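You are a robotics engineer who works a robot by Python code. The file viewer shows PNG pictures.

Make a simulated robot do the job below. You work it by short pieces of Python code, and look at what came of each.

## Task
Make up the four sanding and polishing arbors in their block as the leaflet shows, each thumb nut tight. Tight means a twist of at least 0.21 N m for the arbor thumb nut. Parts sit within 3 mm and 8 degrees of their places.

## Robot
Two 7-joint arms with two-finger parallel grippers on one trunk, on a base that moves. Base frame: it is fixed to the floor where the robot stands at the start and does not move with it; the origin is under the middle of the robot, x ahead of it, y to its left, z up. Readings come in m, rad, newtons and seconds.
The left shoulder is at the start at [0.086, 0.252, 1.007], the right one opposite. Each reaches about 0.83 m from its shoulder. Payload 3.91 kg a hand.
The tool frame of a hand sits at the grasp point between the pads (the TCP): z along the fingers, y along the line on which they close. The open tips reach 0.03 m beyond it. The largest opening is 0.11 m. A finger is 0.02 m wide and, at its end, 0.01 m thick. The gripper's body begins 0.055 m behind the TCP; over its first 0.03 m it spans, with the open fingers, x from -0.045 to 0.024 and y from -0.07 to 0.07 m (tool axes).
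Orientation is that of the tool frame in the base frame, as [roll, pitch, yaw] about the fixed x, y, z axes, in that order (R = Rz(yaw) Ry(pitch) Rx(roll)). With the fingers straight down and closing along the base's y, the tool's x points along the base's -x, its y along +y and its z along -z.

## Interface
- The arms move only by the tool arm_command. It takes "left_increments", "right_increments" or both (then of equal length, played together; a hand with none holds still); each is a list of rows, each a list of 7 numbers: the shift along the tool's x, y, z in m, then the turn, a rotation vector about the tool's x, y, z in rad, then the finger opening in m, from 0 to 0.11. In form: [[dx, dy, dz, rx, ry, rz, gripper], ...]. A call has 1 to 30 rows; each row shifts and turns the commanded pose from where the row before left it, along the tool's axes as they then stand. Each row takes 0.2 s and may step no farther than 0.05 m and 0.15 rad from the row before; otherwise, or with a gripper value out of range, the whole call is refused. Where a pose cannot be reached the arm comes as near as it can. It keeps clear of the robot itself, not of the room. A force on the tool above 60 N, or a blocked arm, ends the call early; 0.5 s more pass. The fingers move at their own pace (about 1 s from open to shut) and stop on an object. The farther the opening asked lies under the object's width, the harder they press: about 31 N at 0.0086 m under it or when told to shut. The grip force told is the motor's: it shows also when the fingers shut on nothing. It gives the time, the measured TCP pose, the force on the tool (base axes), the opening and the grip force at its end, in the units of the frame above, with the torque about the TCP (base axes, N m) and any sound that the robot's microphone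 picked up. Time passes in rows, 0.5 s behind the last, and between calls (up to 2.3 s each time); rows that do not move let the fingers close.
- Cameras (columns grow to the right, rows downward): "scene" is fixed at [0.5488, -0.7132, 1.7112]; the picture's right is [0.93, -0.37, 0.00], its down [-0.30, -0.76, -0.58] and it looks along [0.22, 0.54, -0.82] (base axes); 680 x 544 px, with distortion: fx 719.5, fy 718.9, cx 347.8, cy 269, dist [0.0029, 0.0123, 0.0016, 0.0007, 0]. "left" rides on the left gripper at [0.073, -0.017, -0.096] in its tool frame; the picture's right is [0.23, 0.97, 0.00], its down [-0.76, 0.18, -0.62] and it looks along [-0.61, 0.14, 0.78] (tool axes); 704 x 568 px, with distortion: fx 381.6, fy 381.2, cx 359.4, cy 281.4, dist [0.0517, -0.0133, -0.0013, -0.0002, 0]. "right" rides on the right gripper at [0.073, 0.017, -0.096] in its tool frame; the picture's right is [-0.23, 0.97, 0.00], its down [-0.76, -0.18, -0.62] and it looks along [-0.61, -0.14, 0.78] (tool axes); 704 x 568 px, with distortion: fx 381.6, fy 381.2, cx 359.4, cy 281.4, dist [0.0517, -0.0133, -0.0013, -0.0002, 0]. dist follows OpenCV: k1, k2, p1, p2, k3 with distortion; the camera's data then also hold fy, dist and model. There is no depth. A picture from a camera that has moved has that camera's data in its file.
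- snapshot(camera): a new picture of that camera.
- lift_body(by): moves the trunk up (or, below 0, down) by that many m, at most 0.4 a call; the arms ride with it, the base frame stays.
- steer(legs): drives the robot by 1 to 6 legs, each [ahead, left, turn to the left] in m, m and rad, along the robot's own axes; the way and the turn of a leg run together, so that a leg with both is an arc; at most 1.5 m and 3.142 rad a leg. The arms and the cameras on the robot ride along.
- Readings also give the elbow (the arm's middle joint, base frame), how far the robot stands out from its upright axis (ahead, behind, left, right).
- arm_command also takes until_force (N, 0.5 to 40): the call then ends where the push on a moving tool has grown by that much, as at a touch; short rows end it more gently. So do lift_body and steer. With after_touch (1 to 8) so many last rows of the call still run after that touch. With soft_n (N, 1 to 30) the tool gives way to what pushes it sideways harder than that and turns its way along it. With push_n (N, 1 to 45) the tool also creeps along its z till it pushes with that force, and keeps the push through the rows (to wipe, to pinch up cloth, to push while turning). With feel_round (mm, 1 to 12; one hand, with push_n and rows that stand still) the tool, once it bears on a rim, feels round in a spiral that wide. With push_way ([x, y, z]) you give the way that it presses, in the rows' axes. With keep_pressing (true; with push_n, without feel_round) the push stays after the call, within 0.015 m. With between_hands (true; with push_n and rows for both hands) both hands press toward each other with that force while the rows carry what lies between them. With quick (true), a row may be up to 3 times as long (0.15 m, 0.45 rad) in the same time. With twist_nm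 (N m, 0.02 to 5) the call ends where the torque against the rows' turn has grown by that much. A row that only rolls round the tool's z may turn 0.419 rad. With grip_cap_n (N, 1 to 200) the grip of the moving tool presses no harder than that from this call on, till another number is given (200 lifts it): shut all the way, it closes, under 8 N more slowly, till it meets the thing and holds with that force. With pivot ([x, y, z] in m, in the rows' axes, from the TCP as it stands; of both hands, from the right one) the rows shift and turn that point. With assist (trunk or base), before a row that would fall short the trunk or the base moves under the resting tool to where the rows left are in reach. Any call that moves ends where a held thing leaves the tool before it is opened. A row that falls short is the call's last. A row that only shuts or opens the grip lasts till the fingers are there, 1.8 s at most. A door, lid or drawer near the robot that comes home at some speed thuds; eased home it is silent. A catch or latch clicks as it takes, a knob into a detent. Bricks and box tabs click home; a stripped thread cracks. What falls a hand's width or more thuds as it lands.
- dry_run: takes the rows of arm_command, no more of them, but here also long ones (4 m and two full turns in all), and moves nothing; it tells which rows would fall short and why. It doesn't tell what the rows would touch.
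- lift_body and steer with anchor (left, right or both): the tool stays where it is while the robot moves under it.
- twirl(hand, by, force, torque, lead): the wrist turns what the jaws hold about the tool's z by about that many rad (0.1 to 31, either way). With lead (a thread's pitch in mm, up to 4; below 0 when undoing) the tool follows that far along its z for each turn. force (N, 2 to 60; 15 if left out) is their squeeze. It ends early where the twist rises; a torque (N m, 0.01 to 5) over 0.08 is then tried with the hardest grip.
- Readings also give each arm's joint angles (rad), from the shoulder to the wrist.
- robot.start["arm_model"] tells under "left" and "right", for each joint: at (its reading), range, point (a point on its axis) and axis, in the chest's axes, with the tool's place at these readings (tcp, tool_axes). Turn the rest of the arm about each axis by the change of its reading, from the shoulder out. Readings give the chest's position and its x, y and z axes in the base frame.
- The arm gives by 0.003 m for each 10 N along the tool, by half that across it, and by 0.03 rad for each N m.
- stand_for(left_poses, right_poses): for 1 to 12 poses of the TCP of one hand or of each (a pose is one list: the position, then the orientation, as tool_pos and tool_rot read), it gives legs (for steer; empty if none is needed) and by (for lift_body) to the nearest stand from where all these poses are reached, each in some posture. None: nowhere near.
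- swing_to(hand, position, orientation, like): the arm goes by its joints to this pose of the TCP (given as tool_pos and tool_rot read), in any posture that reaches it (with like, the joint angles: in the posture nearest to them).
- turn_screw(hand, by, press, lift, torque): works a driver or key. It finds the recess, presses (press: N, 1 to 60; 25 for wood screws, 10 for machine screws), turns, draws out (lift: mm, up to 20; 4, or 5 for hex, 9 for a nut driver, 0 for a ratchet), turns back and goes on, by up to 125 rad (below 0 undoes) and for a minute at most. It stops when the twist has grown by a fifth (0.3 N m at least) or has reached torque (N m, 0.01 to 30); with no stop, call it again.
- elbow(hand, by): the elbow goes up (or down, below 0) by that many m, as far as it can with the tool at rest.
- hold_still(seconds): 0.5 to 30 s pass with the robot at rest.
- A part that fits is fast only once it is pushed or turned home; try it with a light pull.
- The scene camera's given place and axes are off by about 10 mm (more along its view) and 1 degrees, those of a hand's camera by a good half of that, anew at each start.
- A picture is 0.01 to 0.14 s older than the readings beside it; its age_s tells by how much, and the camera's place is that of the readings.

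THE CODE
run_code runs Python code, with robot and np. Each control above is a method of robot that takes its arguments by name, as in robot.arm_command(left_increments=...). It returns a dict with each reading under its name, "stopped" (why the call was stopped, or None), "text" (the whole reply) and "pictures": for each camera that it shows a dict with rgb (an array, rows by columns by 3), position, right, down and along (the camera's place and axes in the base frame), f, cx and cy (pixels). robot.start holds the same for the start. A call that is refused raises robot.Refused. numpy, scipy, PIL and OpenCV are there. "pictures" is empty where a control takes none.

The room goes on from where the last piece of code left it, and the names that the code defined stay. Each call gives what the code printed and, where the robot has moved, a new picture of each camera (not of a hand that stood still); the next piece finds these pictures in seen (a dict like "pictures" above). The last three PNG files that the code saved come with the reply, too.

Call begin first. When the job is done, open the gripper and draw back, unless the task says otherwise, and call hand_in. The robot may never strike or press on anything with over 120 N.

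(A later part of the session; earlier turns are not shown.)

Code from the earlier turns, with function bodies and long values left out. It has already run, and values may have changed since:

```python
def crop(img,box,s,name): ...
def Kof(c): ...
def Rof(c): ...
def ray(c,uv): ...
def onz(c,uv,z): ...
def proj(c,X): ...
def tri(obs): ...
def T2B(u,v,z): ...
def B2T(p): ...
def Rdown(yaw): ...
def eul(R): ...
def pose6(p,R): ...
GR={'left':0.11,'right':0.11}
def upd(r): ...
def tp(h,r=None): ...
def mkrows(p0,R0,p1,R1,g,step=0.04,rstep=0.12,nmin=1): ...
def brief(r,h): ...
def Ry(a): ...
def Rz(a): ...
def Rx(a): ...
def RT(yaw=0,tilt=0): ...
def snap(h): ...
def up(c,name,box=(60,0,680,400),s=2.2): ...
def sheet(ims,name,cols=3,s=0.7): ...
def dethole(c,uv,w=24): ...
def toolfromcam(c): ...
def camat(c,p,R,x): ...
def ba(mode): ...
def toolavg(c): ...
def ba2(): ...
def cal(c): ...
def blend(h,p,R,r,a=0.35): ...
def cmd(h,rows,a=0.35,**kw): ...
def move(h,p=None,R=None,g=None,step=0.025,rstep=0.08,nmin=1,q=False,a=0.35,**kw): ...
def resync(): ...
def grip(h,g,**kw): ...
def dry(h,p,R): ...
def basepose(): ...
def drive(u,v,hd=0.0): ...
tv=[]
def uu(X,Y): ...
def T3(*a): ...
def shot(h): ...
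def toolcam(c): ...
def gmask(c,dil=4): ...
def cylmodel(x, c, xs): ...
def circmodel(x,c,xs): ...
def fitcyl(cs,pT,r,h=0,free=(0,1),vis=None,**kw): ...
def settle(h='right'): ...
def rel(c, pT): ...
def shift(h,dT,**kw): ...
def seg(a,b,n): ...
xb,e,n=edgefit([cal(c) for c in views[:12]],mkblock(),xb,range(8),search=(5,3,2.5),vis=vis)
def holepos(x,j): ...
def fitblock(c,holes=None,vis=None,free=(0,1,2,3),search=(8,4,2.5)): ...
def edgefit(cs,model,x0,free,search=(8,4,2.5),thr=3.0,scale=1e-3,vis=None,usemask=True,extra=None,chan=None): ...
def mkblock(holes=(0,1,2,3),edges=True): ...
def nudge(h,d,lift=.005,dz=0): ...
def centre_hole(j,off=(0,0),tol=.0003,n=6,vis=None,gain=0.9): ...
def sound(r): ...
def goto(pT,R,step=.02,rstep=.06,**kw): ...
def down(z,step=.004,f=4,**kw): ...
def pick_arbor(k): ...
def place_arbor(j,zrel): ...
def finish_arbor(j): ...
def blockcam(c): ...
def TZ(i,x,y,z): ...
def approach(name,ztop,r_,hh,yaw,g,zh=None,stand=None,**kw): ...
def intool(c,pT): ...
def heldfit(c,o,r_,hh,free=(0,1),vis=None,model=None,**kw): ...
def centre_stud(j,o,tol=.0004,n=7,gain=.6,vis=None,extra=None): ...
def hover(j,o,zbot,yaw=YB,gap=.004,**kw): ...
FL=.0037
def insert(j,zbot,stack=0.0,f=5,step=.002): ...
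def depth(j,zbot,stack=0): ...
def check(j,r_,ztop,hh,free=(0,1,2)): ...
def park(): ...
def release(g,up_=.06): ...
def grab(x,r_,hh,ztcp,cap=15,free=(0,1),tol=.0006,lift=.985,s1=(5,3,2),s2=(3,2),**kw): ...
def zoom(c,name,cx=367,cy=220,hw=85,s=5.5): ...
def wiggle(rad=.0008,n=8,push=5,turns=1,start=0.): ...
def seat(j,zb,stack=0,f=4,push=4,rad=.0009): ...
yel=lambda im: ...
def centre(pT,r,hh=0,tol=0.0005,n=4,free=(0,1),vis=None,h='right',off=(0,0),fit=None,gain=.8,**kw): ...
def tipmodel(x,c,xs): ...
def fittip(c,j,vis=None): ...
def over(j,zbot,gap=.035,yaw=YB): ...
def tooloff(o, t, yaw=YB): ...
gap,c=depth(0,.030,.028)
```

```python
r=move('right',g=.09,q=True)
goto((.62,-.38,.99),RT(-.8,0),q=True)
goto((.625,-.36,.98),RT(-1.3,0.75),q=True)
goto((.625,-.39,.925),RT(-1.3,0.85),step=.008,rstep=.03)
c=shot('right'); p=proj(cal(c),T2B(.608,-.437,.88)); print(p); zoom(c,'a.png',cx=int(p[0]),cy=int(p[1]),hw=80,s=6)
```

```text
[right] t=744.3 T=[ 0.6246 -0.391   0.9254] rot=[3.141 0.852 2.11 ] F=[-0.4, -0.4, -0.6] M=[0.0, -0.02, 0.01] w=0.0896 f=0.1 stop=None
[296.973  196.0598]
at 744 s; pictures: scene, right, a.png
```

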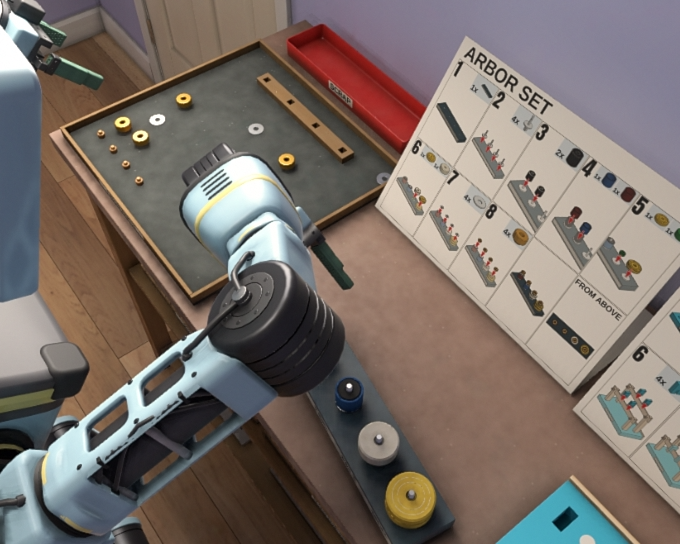

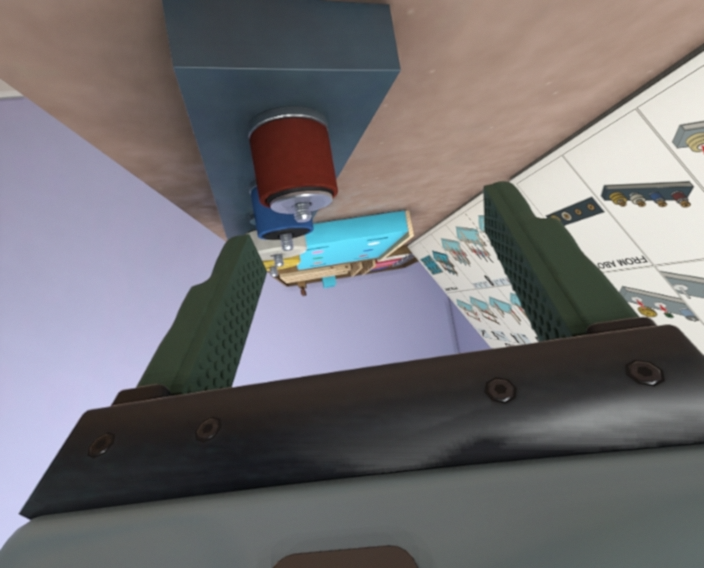

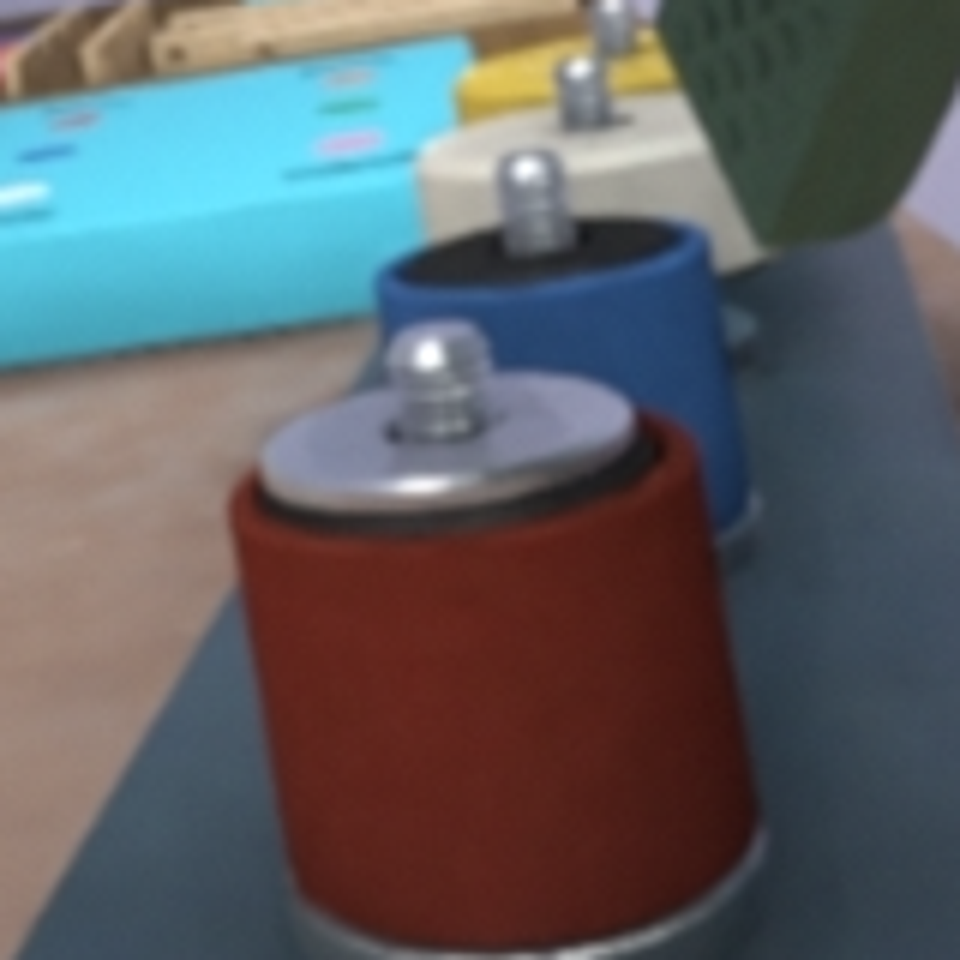

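```python
cs=c; cc=cal(cs)
def zz(X,Y,cx=296,cy=196,hw=80,s=6): return (cx+hw-X/s-.5,cy+hw-Y/s-.5)
def onaxis(uv,uvT):
    o,d=ray(cc,uv); A=T2B(*uvT,0); t=((A-o)[:2]@d[:2])/(d[:2]@d[:2]); return B2T(o+t*d)
x,e,m=fitblock(cs,[],free=(0,1,3)); print(B2T(x[:3]),e,m); hp=holepos(xb,0)
for n,(X,Y) in [('washer top centre',(448,432)),('tip',(435,335)),('sleeve top centre',(463,472))]: print(n,onaxis(zz(X,Y),hp[:2])-hp)
hp=holepos(xb,1)
for n,(X,Y) in [('drum top centre',(543,248)),('tip',(528,156))]: print(n,onaxis(zz(X,Y),hp[:2])-hp)
hp=holepos(xb,2)
for n,(X,Y) in [('felt top centre',(590,124)),('tip',(581,59))]: print(n,onaxis(zz(X,Y),hp[:2])-hp)
goto((.625,-.36,.985),RT(-1.3,0.75),step=.01,q=True)
goto((.62,-.38,.99),RT(-.8,0),q=True); park()
```

```text
[ 0.591  -0.5486  0.8473] 0.4424352192910642 106
washer top centre [0.0006 0.     0.0362]
tip [0.0003 0.     0.0436]
sleeve top centre [-0.     -0.      0.0331]
drum top centre [-0.0001  0.      0.0342]
tip [-0.0002  0.      0.0442]
felt top centre [-0.0007  0.      0.0355]
tip [-0.001   0.0001  0.0446]
at 753 s; pictures: scene, right
```

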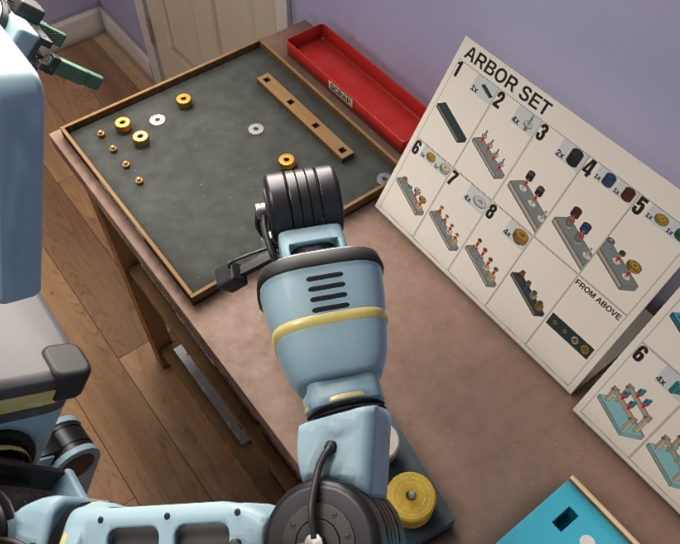

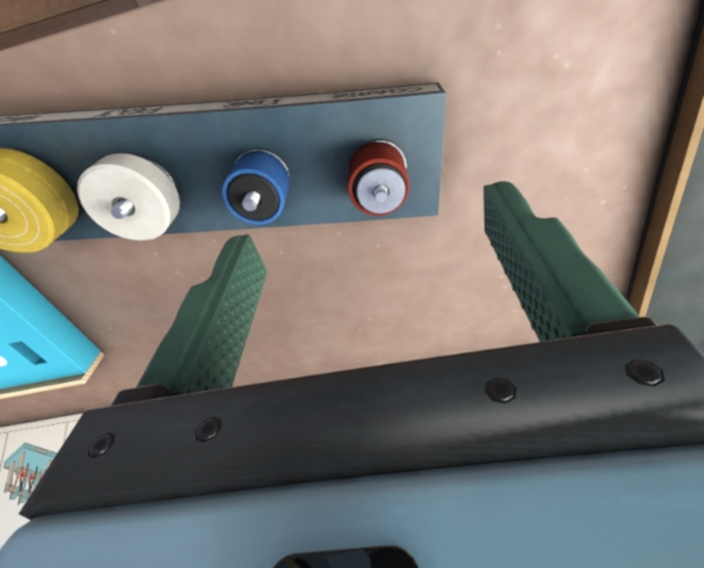

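```python
TIPH=.0426; STUDZ=.8903; STK=.030
def pinch(x):
    r=down(.861); assert not r['stopped']
    vis=[]; x,d,c=centre(x,.0136,.0005,vis=vis,search=(4,3,2),tol=.0008,n=3,gain=.6)
    r=down(.850,step=.001,f=2.5); assert r['stopped'] and tp('right')[0][2]<.8585
    g=GR['right']; r=cmd('right',[[0,0,0,0,0,0,g]]*3+[[0,0,0,0,0,0,0.0]],push_n=2,grip_cap_n=10); brief(r,'right'); sound(r)
    assert abs(r['right_grip_width']-.0267)<.002
    r=shift('right',(0,0,.012),step=.002)
    c=shot('right'); vis=[]; o,e,n=heldfit(c,np.array([0,.0003,.0282]),.0135,.0005,(0,1),vis,search=(5,3,2)); print('held',o*1000,e,n); sheet(vis,'a.png',cols=1,s=.8)
    return o
def place_washer(j,o):
    t,c=over(j,.030); assert np.hypot(*t[:2])<.002
    oo=tooloff([o[0],.0004,.030],t)
    r=down(STUDZ+.003+.030,step=.003); assert not r['stopped']
    x,d,c=centre_stud(j,oo,tol=.00035,n=8); ims=[]
    for k in range(5):
        r=down(xb[2]+FL+STK+.030-.002,step=.001,f=3,a=0)
        gap,c=depth(j,.030,STK); ims.append(c['rgb'][150:320,282:452][::-1,::-1])
        if gap<.003: break
        x,e,m=fitblock(c,[]); d=rel(c,holepos(x,j)); d[:2]-=B2T(toolavg(c)[1]@oo)[:2]; print('off',d*1000)
        shift('right',(d[0]*.5,d[1]*.5,.0005),a=0,q=True)
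    sheet(ims,'a.png',cols=min(3,len(ims)),s=3)
    if gap<.003:
        if gap<.001: shift('right',(0,0,.0007),a=0,q=True)
        release(.038,.04); zoom(shot('right'),'c.png',cy=190,hw=70,s=5)
    return gap
x=approach('wB',.827,.0136,.0005,0.0,.040,stand=(.19,.22),search=(6,3,2),zh=.89)
o=pinch(x)
gap=place_washer(1,o)
```

```text
base (array([0.1949, 0.2306]), 0.281) None
  seen [0.7832 0.0093 0.827  0.0136] 0.12 72 rel mm [  0.83   0.91 -62.8 ]
  seen [0.7829 0.0101 0.827  0.0136] 0.14 72 rel mm [ -1.59   0.01 -62.37]
  seen [0.784  0.0098 0.827  0.0136] 0.16 72 rel mm [ -0.5    0.11 -63.26]
[right] t=766.6 T=[0.7828 0.0109 0.8625] rot=[ 3.141 -0.002 -2.876] F=[0.1, -0.1, 0.0] M=[0.01, 0.0, 0.0] w=0.0409 f=0.1 stop=None
  seen [0.7825 0.01   0.827  0.0136] 0.31 72 rel mm [ -0.22  -0.34 -34.86]
[right] t=768.7 T=[0.7831 0.0101 0.8563] rot=[ 3.141 -0.002 -2.876] F=[-0.3, -0.4, 0.2] M=[0.0, 0.02, 0.04] w=0.0409 f=0.2 stop=stopped in row 8 (right hand): the force on the tool changed by as much as was asked; the commanded pose now lies on the row's line, as far along as the tool got
[right] t=770.7 T=[0.7829 0.0101 0.8563] rot=[-3.14   0.    -2.876] F=[0.0, -0.2, -0.1] M=[-0.02, -0.02, 0.01] w=0.0271 f=8.8 stop=None
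[right] t=772.5 T=[0.782  0.0094 0.8675] rot=[-3.14   0.    -2.876] F=[0.2, 1.2, 0.2] M=[0.01, 0.01, 0.02] w=0.0264 f=8.7 stop=None
held [ 0.8341  0.433  28.2   ] 0.63 41
base (array([ 0.1072, -0.3274]), 0.262) None
[right] t=784.6 T=[ 0.5983 -0.5102  0.9557] rot=[-3.137  0.002 -3.03 ] F=[-0.6, 0.1, 0.0] M=[0.01, -0.02, -0.02] w=0.0264 f=8.6 stop=None
tip rel. hole mm [-0.38  0.28 41.8 ] (0.17, 40)
[right] t=787.2 T=[ 0.5975 -0.5107  0.9229] rot=[-3.137  0.    -3.03 ] F=[-1.3, -0.4, 0.1] M=[-0.01, 0.02, -0.01] w=0.0264 f=8.4 stop=None
  stud [ 0.5968 -0.5116  0.8468] yaw -0.152 0.14 105 rel mm [ -0.16  -0.33 -76.16]
  stud [ 0.5968 -0.5122  0.8453] yaw -0.152 0.13 108 rel mm [ -2.43  -0.46 -78.66]
  stud [ 0.5965 -0.5121  0.8458] yaw -0.1508 0.17 104 rel mm [  0.15  -1.11 -76.47]
  stud [ 0.5962 -0.5116  0.847 ] yaw -0.1522 0.11 106 rel mm [  0.45  -0.06 -76.6 ]
  stud [ 0.597  -0.5128  0.8464] yaw -0.1517 0.14 105 rel mm [  0.57  -0.31 -76.22]
  stud [ 0.5961 -0.5116  0.8465] yaw -0.1525 0.12 102 rel mm [ -0.55  -0.09 -76.58]
  stud [ 0.5964 -0.5118  0.8462] yaw -0.1515 0.12 107 rel mm [ -0.59   0.73 -76.56]
  stud [ 0.5972 -0.5121  0.8467] yaw -0.1513 0.14 105 rel mm [  0.09  -0.83 -77.03]
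[right] t=796.9 T=[ 0.5978 -0.512   0.9189] rot=[-3.139  0.002 -3.03 ] F=[-0.1, 0.7, -0.1] M=[-0.01, 0.04, 0.01] w=0.0264 f=8.7 stop=stopped in row 7 (right hand): the force on the tool changed by as much as was asked; the commanded pose now lies on the row's line, as far along as the tool got
rel [  0.0756   0.6245 -72.2685] gap mm 8.6 block moved [0.5 0.  0.2]
off [  0.4531   0.475  -72.2685]
[right] t=800.1 T=[ 0.5964 -0.5116  0.9119] rot=[-3.139  0.002 -3.03 ] F=[0.3, 0.8, 0.8] M=[0.02, -0.01, 0.0] w=0.0264 f=8.6 stop=stopped in row 11 (right hand): the force on the tool changed by as much as was asked; the commanded pose now lies on the row's line, as far along as the tool got
rel [ -0.0475   0.7904 -64.7509] gap mm 1.1 block moved [-0.2  0.1  0. ]
[right] t=800.6 T=[ 0.5964 -0.5116  0.9119] rot=[-3.139  0.002 -3.03 ] F=[0.0, -0.3, -0.1] M=[-0.02, 0.0, 0.03] w=0.0379 f=0.1 stop=None
[right] t=802.6 T=[ 0.5953 -0.5113  0.951 ] rot=[-3.139  0.002 -3.03 ] F=[-0.4, -0.6, 0.1] M=[-0.01, 0.03, 0.04] w=0.0379 f=0.0 stop=None
at 803 s; pictures: scene, right, left, b.png, a.png, c.png
```

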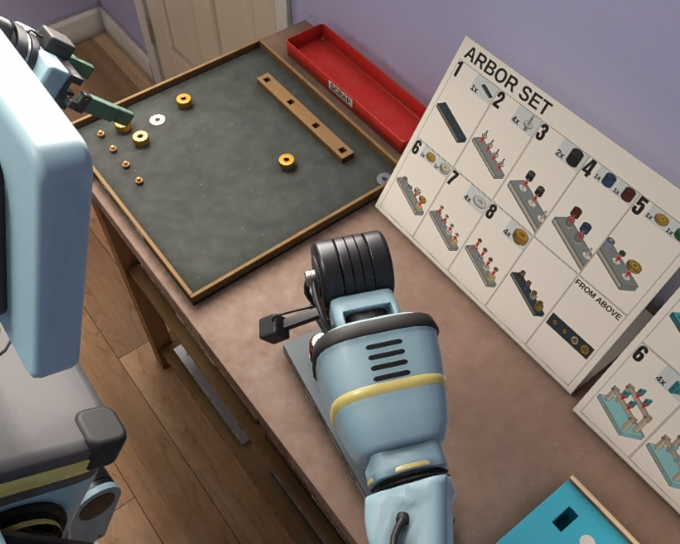

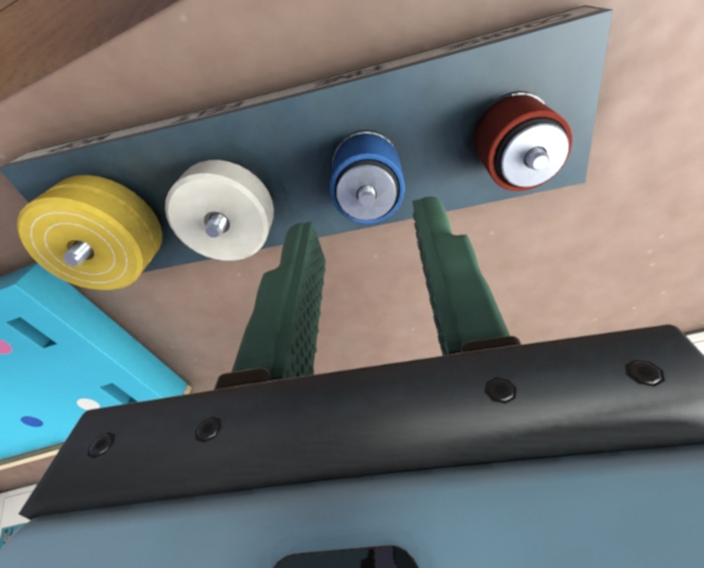

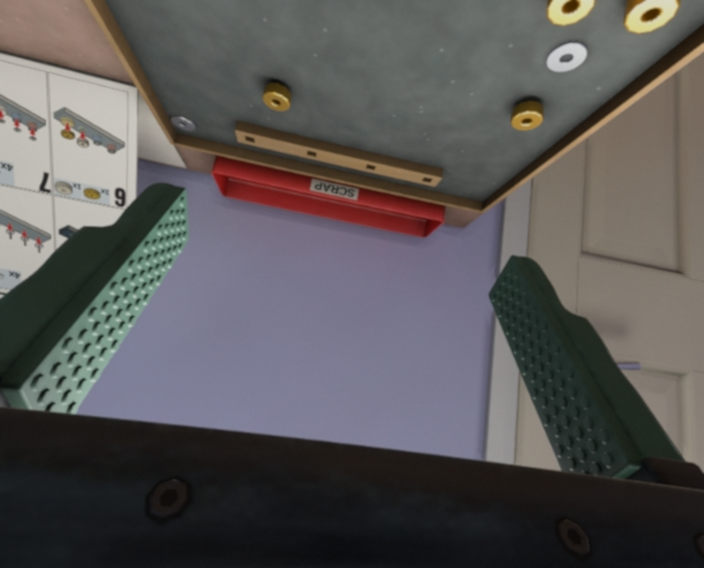

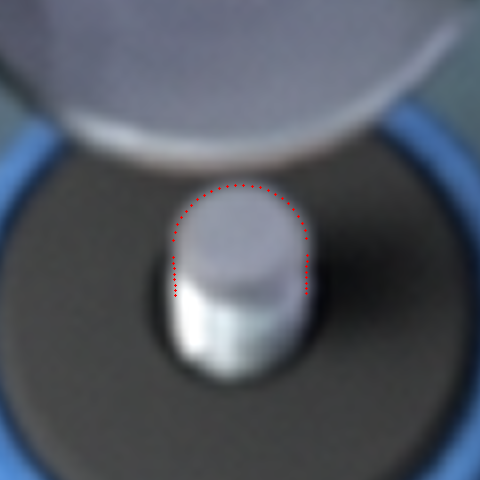

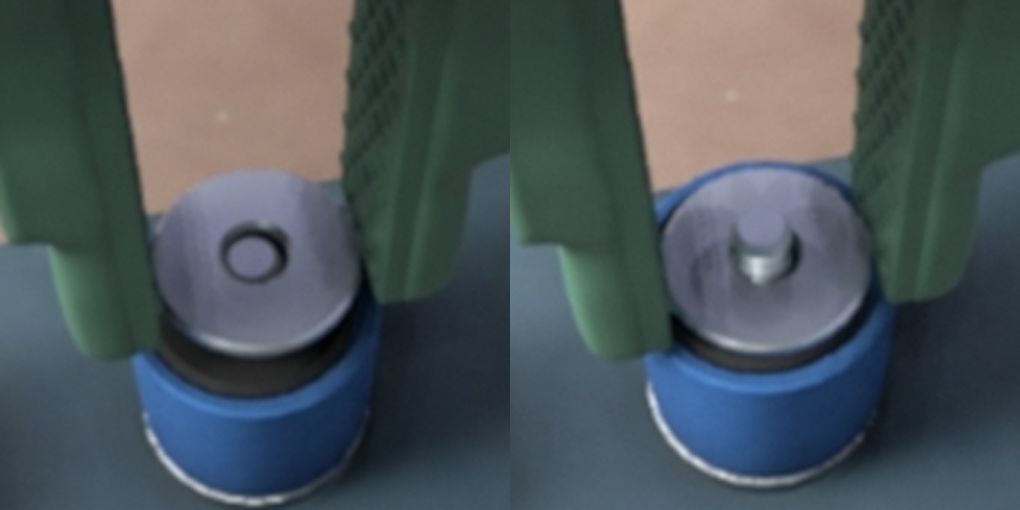

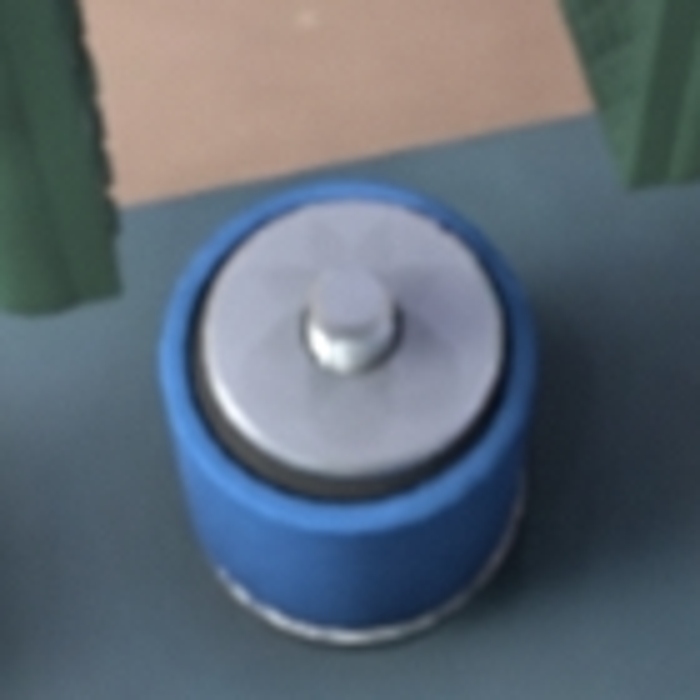

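```python
park()
x=approach('wC',.827,.0136,.0005,0.0,.040,stand=(.14,.33),search=(6,3,2),zh=.89)
o=pinch(x)
gap=place_washer(2,o)
```

```text
base (array([0.1445, 0.3405]), 0.27) None
  seen [0.655  0.1316 0.827  0.0136] 0.31 72 rel mm [  0.17   1.71 -62.21]
  seen [0.655  0.1309 0.827  0.0136] 0.2 72 rel mm [ -0.11   0.61 -62.98]
[right] t=816.3 T=[0.6547 0.1319 0.8598] rot=[-3.14  0.   -2.87] F=[0.8, 0.4, -0.4] M=[0.0, 0.0, 0.01] w=0.0399 f=0.1 stop=None
  seen [0.6546 0.1327 0.827  0.0136] 0.38 72 rel mm [ -0.12   0.98 -32.91]
  seen [0.6549 0.1316 0.827  0.0136] 0.11 72 rel mm [ -0.49  -0.43 -33.42]
[right] t=819.2 T=[0.6549 0.1328 0.856 ] rot=[-3.14  -0.002 -2.87 ] F=[-0.1, -0.3, 0.0] M=[0.01, 0.02, 0.04] w=0.0399 f=0.1 stop=stopped in row 7 (right hand): the force on the tool changed by as much as was asked; the commanded pose now lies on the row's line, as far along as the tool got
[right] t=821.4 T=[0.6547 0.1331 0.8559] rot=[-3.141 -0.001 -2.87 ] F=[0.9, 0.0, 2.9] M=[0.0, 0.03, 0.01] w=0.0266 f=9.1 stop=None
[right] t=823.2 T=[0.6551 0.1312 0.8662] rot=[-3.141 -0.001 -2.87 ] F=[-0.4, 0.0, 0.3] M=[0.01, 0.0, 0.01] w=0.0266 f=9.2 stop=None
held [-0.5025  0.2852 28.2   ] 0.11 42
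base (array([ 0.1045, -0.4043]), 0.272) None
[right] t=836.0 T=[ 0.5857 -0.5861  0.954 ] rot=[-3.141  0.002 -3.031] F=[0.3, 0.1, -0.4] M=[0.03, -0.01, 0.03] w=0.0266 f=9.7 stop=None
tip rel. hole mm [-0.68  0.18 41.8 ] (0.2, 40)
[right] t=838.8 T=[ 0.5861 -0.5881  0.9241] rot=[ 3.14   0.002 -3.031] F=[-0.6, -0.3, -0.3] M=[-0.01, -0.01, -0.02] w=0.0266 f=9.3 stop=None
  stud [ 0.5846 -0.5878  0.8433] yaw -0.1529 0.11 87 rel mm [ -3.44   0.59 -80.48]
  stud [ 0.5857 -0.5876  0.8468] yaw -0.1531 0.09 91 rel mm [ -0.05   0.31 -76.75]
[right] t=843.3 T=[ 0.5841 -0.5875  0.9121] rot=[ 3.139  0.003 -3.031] F=[0.4, 0.7, 0.5] M=[0.0, -0.04, -0.04] w=0.0266 f=9.6 stop=stopped in row 14 (right hand): the force on the tool changed by as much as was asked; the commanded pose now lies on the row's line, as far along as the tool got
rel [  1.3337   1.1372 -64.7134] gap mm 1.0 block moved [-0.  -0.7  0. ]
[right] t=843.9 T=[ 0.5836 -0.5882  0.9122] rot=[ 3.14   0.002 -3.029] F=[-0.4, 0.2, -1.3] M=[0.02, -0.05, 0.0] w=0.0378 f=0.1 stop=None
[right] t=846.0 T=[ 0.5845 -0.5868  0.9535] rot=[ 3.14   0.002 -3.029] F=[0.4, 0.1, 0.3] M=[0.02, 0.02, -0.01] w=0.0378 f=0.1 stop=None
at 846 s; pictures: scene, right, left, b.png, a.png, c.png
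```

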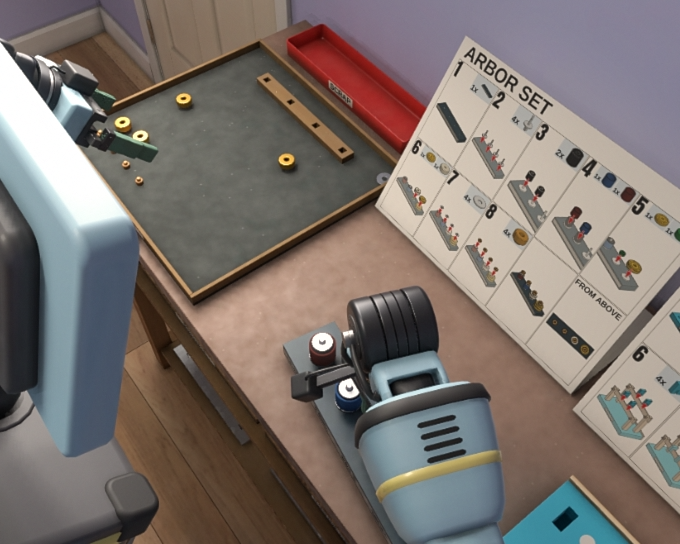

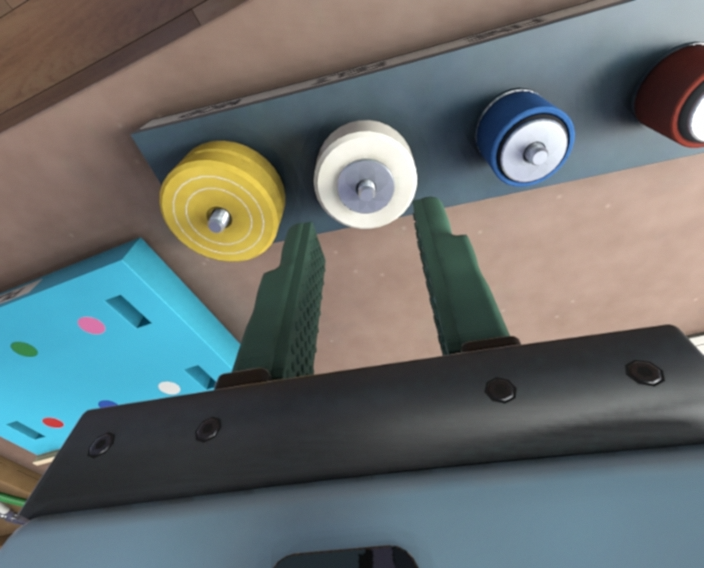

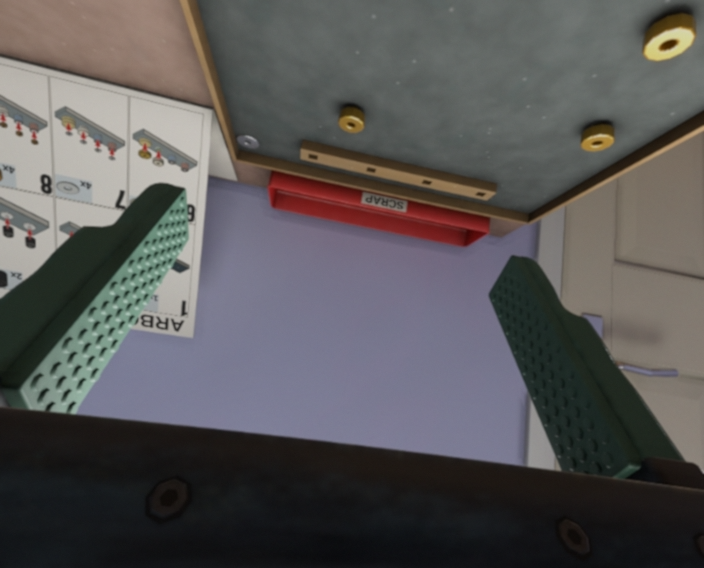

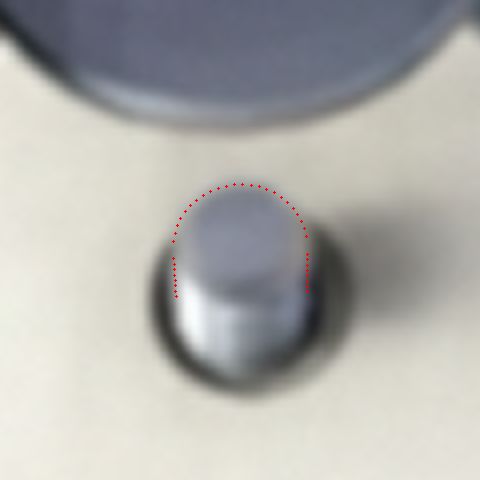

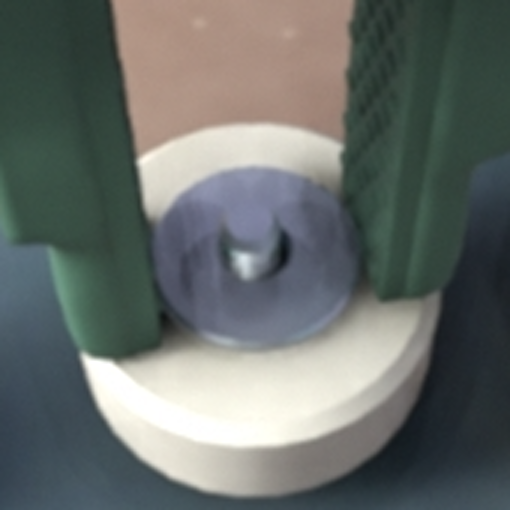

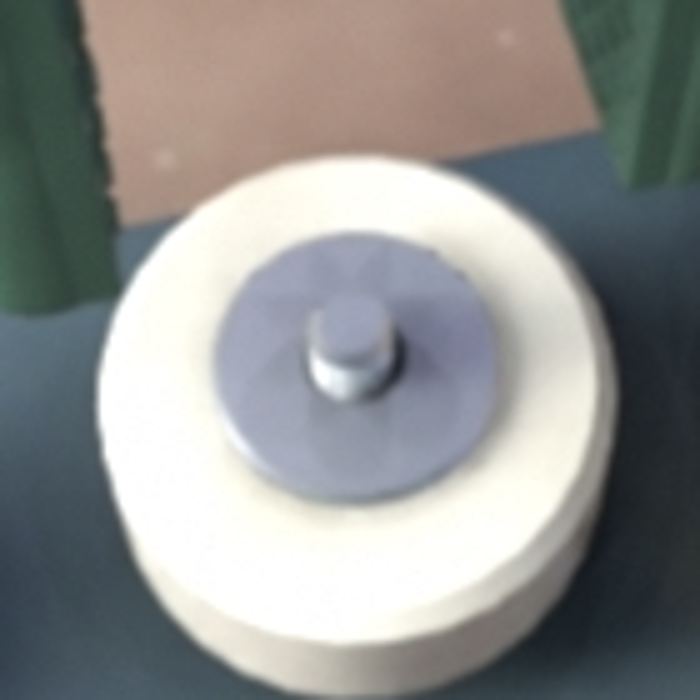

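```python
park(); r=drive(.18,.10)
Rd=RT(-0.85,0.6); print(B2T(Rd[:,2]),B2T(Rd[:,0]))
goto((.76,-.12,.99),RT(-.85,.3),q=True)
goto((.80,-.14,.96),Rd,step=.012,q=True); k1=shot('right')
goto((.835,-.16,.915),Rd,step=.008); k2=shot('right')
up(k1,'a.png',box=(0,0,704,400),s=2); up(k2,'b.png',box=(0,0,704,400),s=2)
```

```text
base (array([0.1803, 0.1046]), 0.277) None
[ 0.3727 -0.4242 -0.8253] [-0.5447  0.6201 -0.5646]
[right] t=859.3 T=[ 0.8363 -0.1596  0.9153] rot=[-3.138  0.599  2.557] F=[0.5, -0.2, 0.8] M=[0.04, -0.02, 0.02] w=0.0378 f=0.0 stop=None
at 859 s; pictures: scene, right, left, a.png, b.png
```

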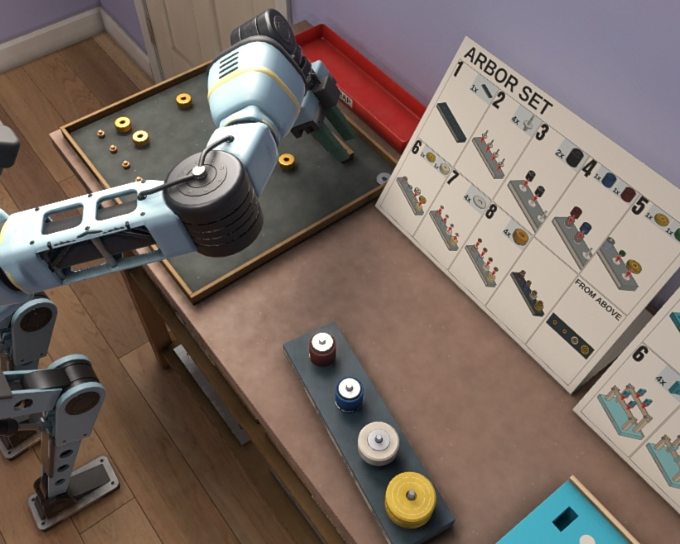

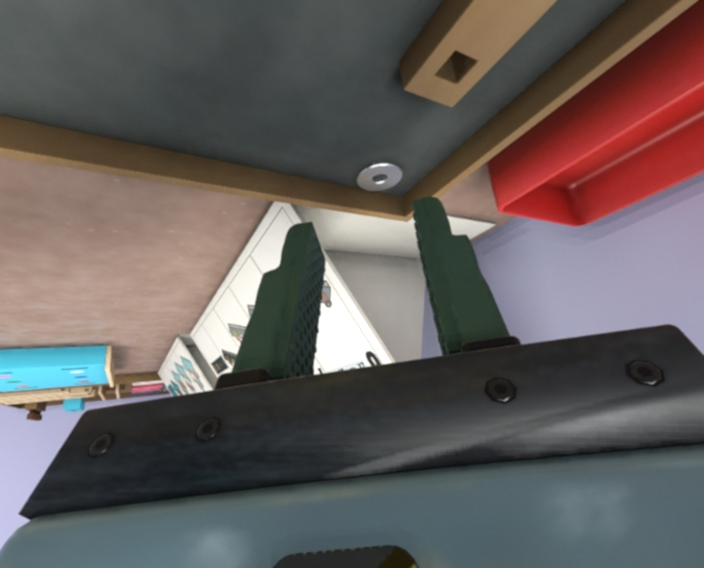

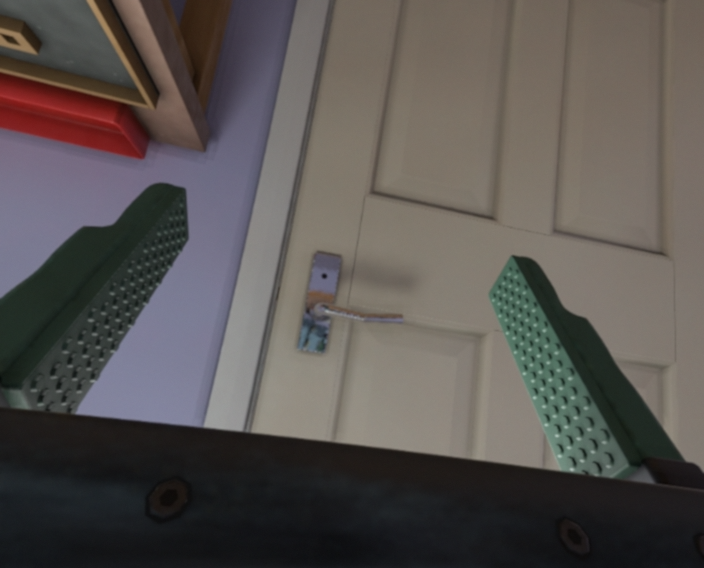

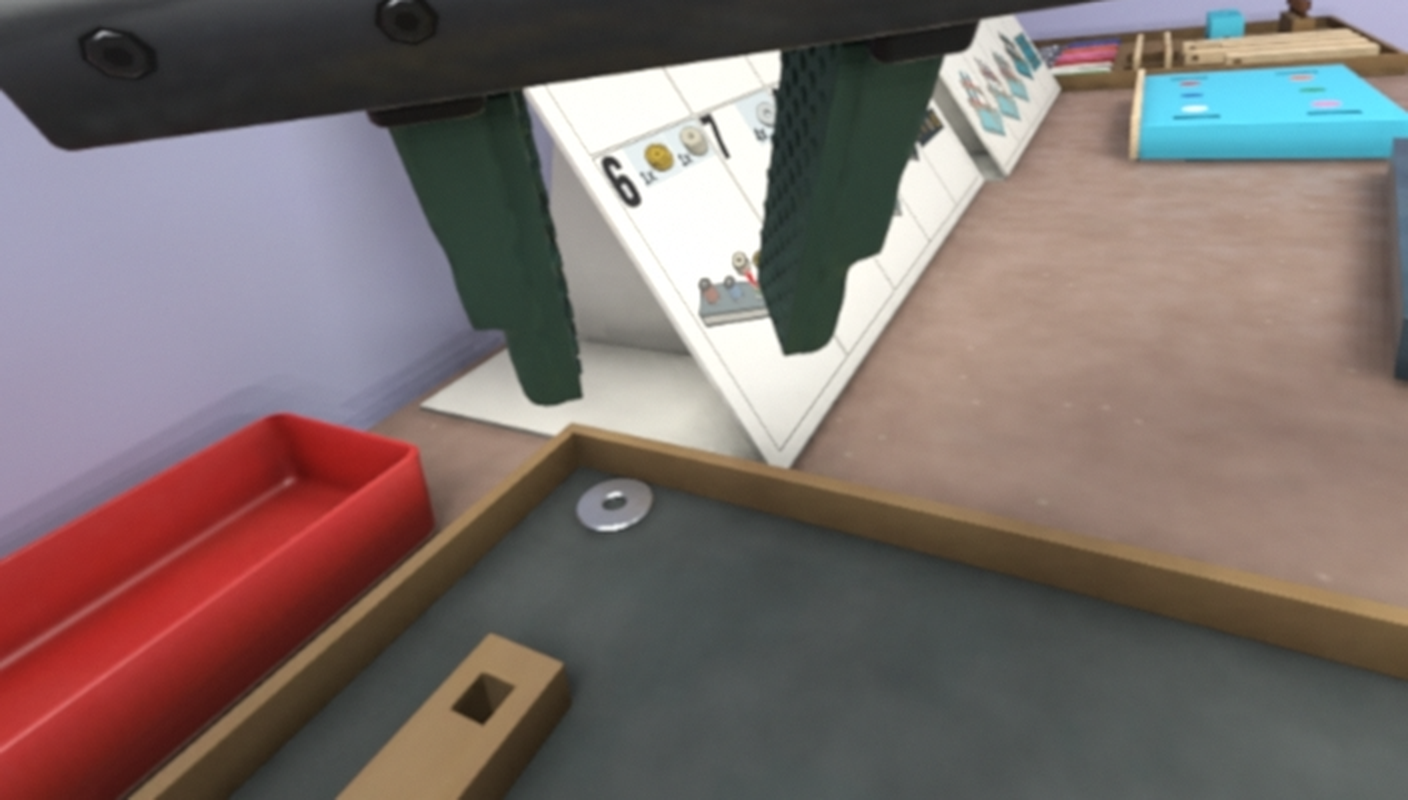

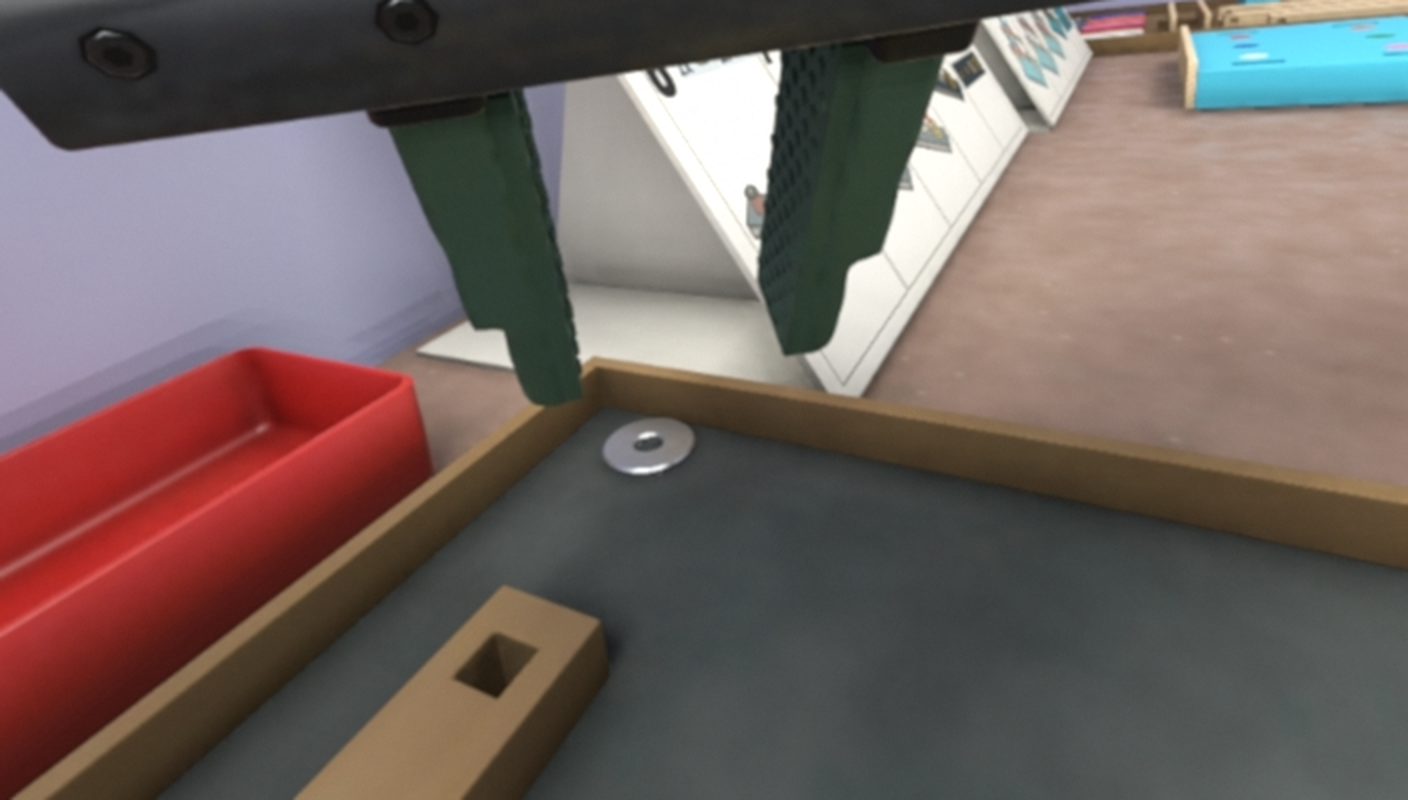

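```python
f=fitcyl([k1,k2,tv[4]],(.8927,-.2171,.827),.0136,.0005,(0,1,2),search=(5,3,2)); print(f)
K2=cal(k2);K1=cal(k1)
print('inner corner',B2T(onz(K2,uu(603,407),.8255)),'right rim foot',B2T(onz(K2,uu(900,476),.8255)),'rim top',B2T(tri([(K2,uu(596,359)),(K1,uu(572,425)),(cal(tv[4]),uu(877,157))])[0]))
print('rack end',B2T(onz(K2,uu(609,672),.8255)),B2T(tri([(K2,uu(505,587)),(K1,uu(491,635))])[0]))
def plane(c,a,b):
    o,d1=ray(c,a);_,d2=ray(c,b);n=np.cross(d1,d2);return n/np.linalg.norm(n),o
pl=[plane(K2,uu(620,78),uu(820,378)),plane(K1,uu(525,92),uu(765,452)),plane(cal(tv[4]),uu(1003,330),uu(1001,280)),plane(cal(tv[3]),uu(1230,285),uu(1270,5))]
for z in (.83,.90,.95,1.0):
    A=np.array([n[:2] for n,o in [pl[0],pl[1],pl[3]]]);b=np.array([n@o-n[2]*z for n,o in [pl[0],pl[1],pl[3]]]); print(B2T(np.r_[np.linalg.lstsq(A,b,rcond=None)[0],z]))
edge=np.array([f[0][0],f[0][1],.8275])+0.005*np.array([-.66,.75,0])
tcp=edge-B2T(Rd@np.array([.010,0,.03])); print('tcp',tcp)
for q in [(-.01,-.01,.03),(-.01,.01,.03),(-.045,-.07,-.055),(-.045,-.04,-.055),(-.045,0,-.055),(-.045,.07,-.055),(.024,-.07,-.055),(.073,.017,-.096)]: print(q,tcp+B2T(Rd@np.array(q)))
```

```text
(array([ 0.8889, -0.2141,  0.8323,  0.0136,  0.0005]), 0.34, 195)
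inner corner [ 0.9237 -0.234   0.8255] right rim foot [ 0.8223 -0.2302  0.8255] rim top [ 0.9182 -0.2291  0.8478]
rack end [ 0.8582 -0.148   0.8255] [ 0.8966 -0.1588  0.824 ]
[ 0.8528 -0.2603  0.83  ]
[ 0.896  -0.2609  0.9   ]
[ 0.9269 -0.2613  0.95  ]
[ 0.9578 -0.2618  1.    ]
tcp [ 0.8798 -0.2038  0.8579]
(-0.01, -0.01, 0.03) [ 0.889  -0.2294  0.8388]
(-0.01, 0.01, 0.03) [ 0.904  -0.2162  0.8388]
(-0.045, -0.07, -0.055) [ 0.8313 -0.2546  0.9287]
(-0.045, -0.04, -0.055) [ 0.8538 -0.2348  0.9287]
(-0.045, 0, -0.055) [ 0.8839 -0.2084  0.9287]
(-0.045, 0.07, -0.055) [ 0.9364 -0.1622  0.9287]
(0.024, -0.07, -0.055) [ 0.7937 -0.2118  0.8897]
(0.073, 0.017, -0.096) [ 0.8171 -0.1066  0.8959]
at 859 s; pictures: none, as the robot has not moved
```

```python
r=settle(); k3=shot('right'); vis=[]
for c,uv in [(k1,uu(614,502)),(k2,uu(648,442)),(k3,uu(648,442)),(tv[4],uu(863,243)),(tv[2],uu(1186,173)),(tv[5],uu(1221,343))]:
    p=B2T(onz(cal(c),uv,.8272)); print(p,fitcyl([c],p,.0136,.0005,(0,1),vis,search=(3,2)), B2T(cal(c)['position']))
sheet(vis,'a.png',cols=3,s=.7)
```

```text
[ 0.8944 -0.2202  0.8272] (array([ 0.894 , -0.2201,  0.8272,  0.0136,  0.0005]), 0.36, 72) [ 0.732  -0.0399  0.9961]
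[ 0.8951 -0.2188  0.8272] (array([ 0.8944, -0.2182,  0.8272,  0.0136,  0.0005]), 0.49, 72) [ 0.7678 -0.0578  0.9521]
[ 0.895  -0.2189  0.8272] (array([ 0.894 , -0.2181,  0.8272,  0.0136,  0.0005]), 0.48, 72) [ 0.7676 -0.0578  0.9521]
[ 0.8929 -0.2165  0.8272] (array([ 0.8924, -0.2165,  0.8272,  0.0136,  0.0005]), 0.22, 72) [ 0.7213 -0.105   1.0684]
[ 0.8935 -0.2188  0.8272] (array([ 0.8933, -0.2185,  0.8272,  0.0136,  0.0005]), 0.29, 72) [0.7018 0.0623 1.0894]
[ 0.8916 -0.2164  0.8272] (array([ 0.8912, -0.2161,  0.8272,  0.0136,  0.0005]), 0.29, 68) [0.6456 0.0149 0.9523]
at 860 s; pictures: scene, a.png
```

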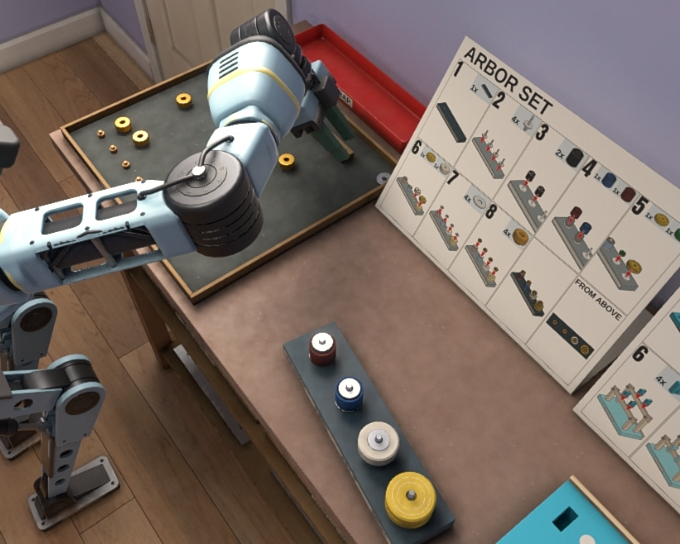

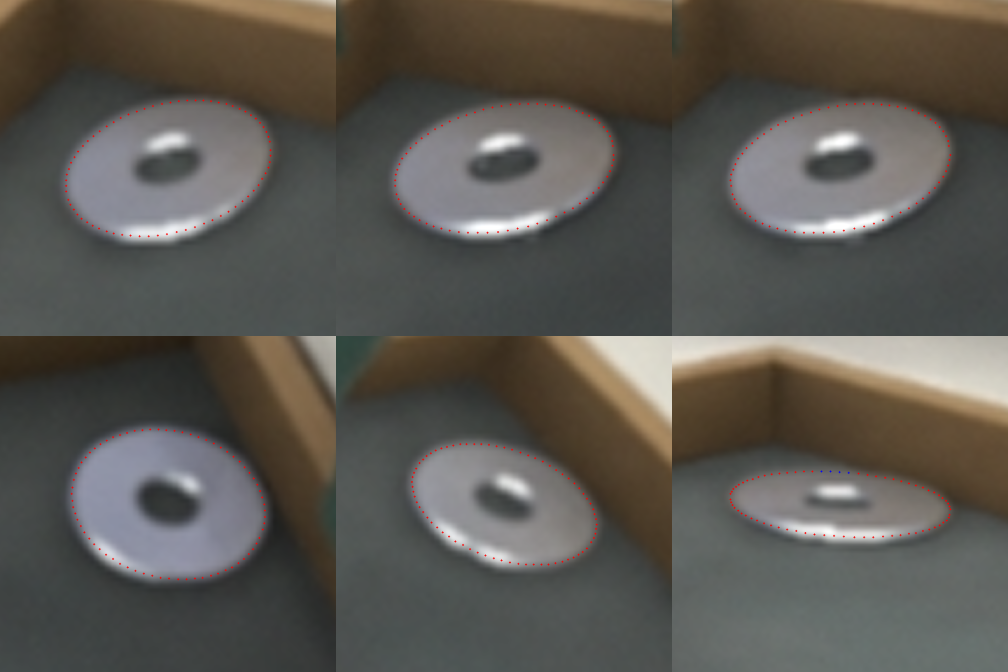

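```python
r=grip('right',0.0,grip_cap_n=10)
edge=np.array([.8886,-.2109,.8275]); tcp=edge-B2T(Rd@np.array([.010,0,.03]))
goto(tcp+[-.012,.012,.03],Rd,step=.006,until_force=4)
goto(tcp+[0,0,.008],Rd,step=.003,until_force=3); c=shot('right'); zoom(c,'a.png')
print(B2T(toolavg(c)[0]+toolavg(c)[1]@np.array([.01,0,.03])))
```

```text
[right] t=862.4 T=[ 0.8362 -0.1597  0.9154] rot=[-3.138  0.599  2.557] F=[0.2, 0.2, -0.1] M=[0.01, 0.01, 0.02] w=0.0001 f=10.5 stop=None
[right] t=865.0 T=[ 0.871  -0.1906  0.8882] rot=[-3.138  0.599  2.557] F=[1.0, -0.5, -0.3] M=[0.01, -0.02, -0.01] w=0.0001 f=9.4 stop=None
[right] t=867.5 T=[ 0.8822 -0.203   0.8647] rot=[-3.138  0.599  2.557] F=[0.7, 0.2, -0.2] M=[0.01, -0.01, -0.02] w=0.0001 f=9.1 stop=None
[ 0.8888 -0.21    0.8345]
at 868 s; pictures: scene, right, a.png
```

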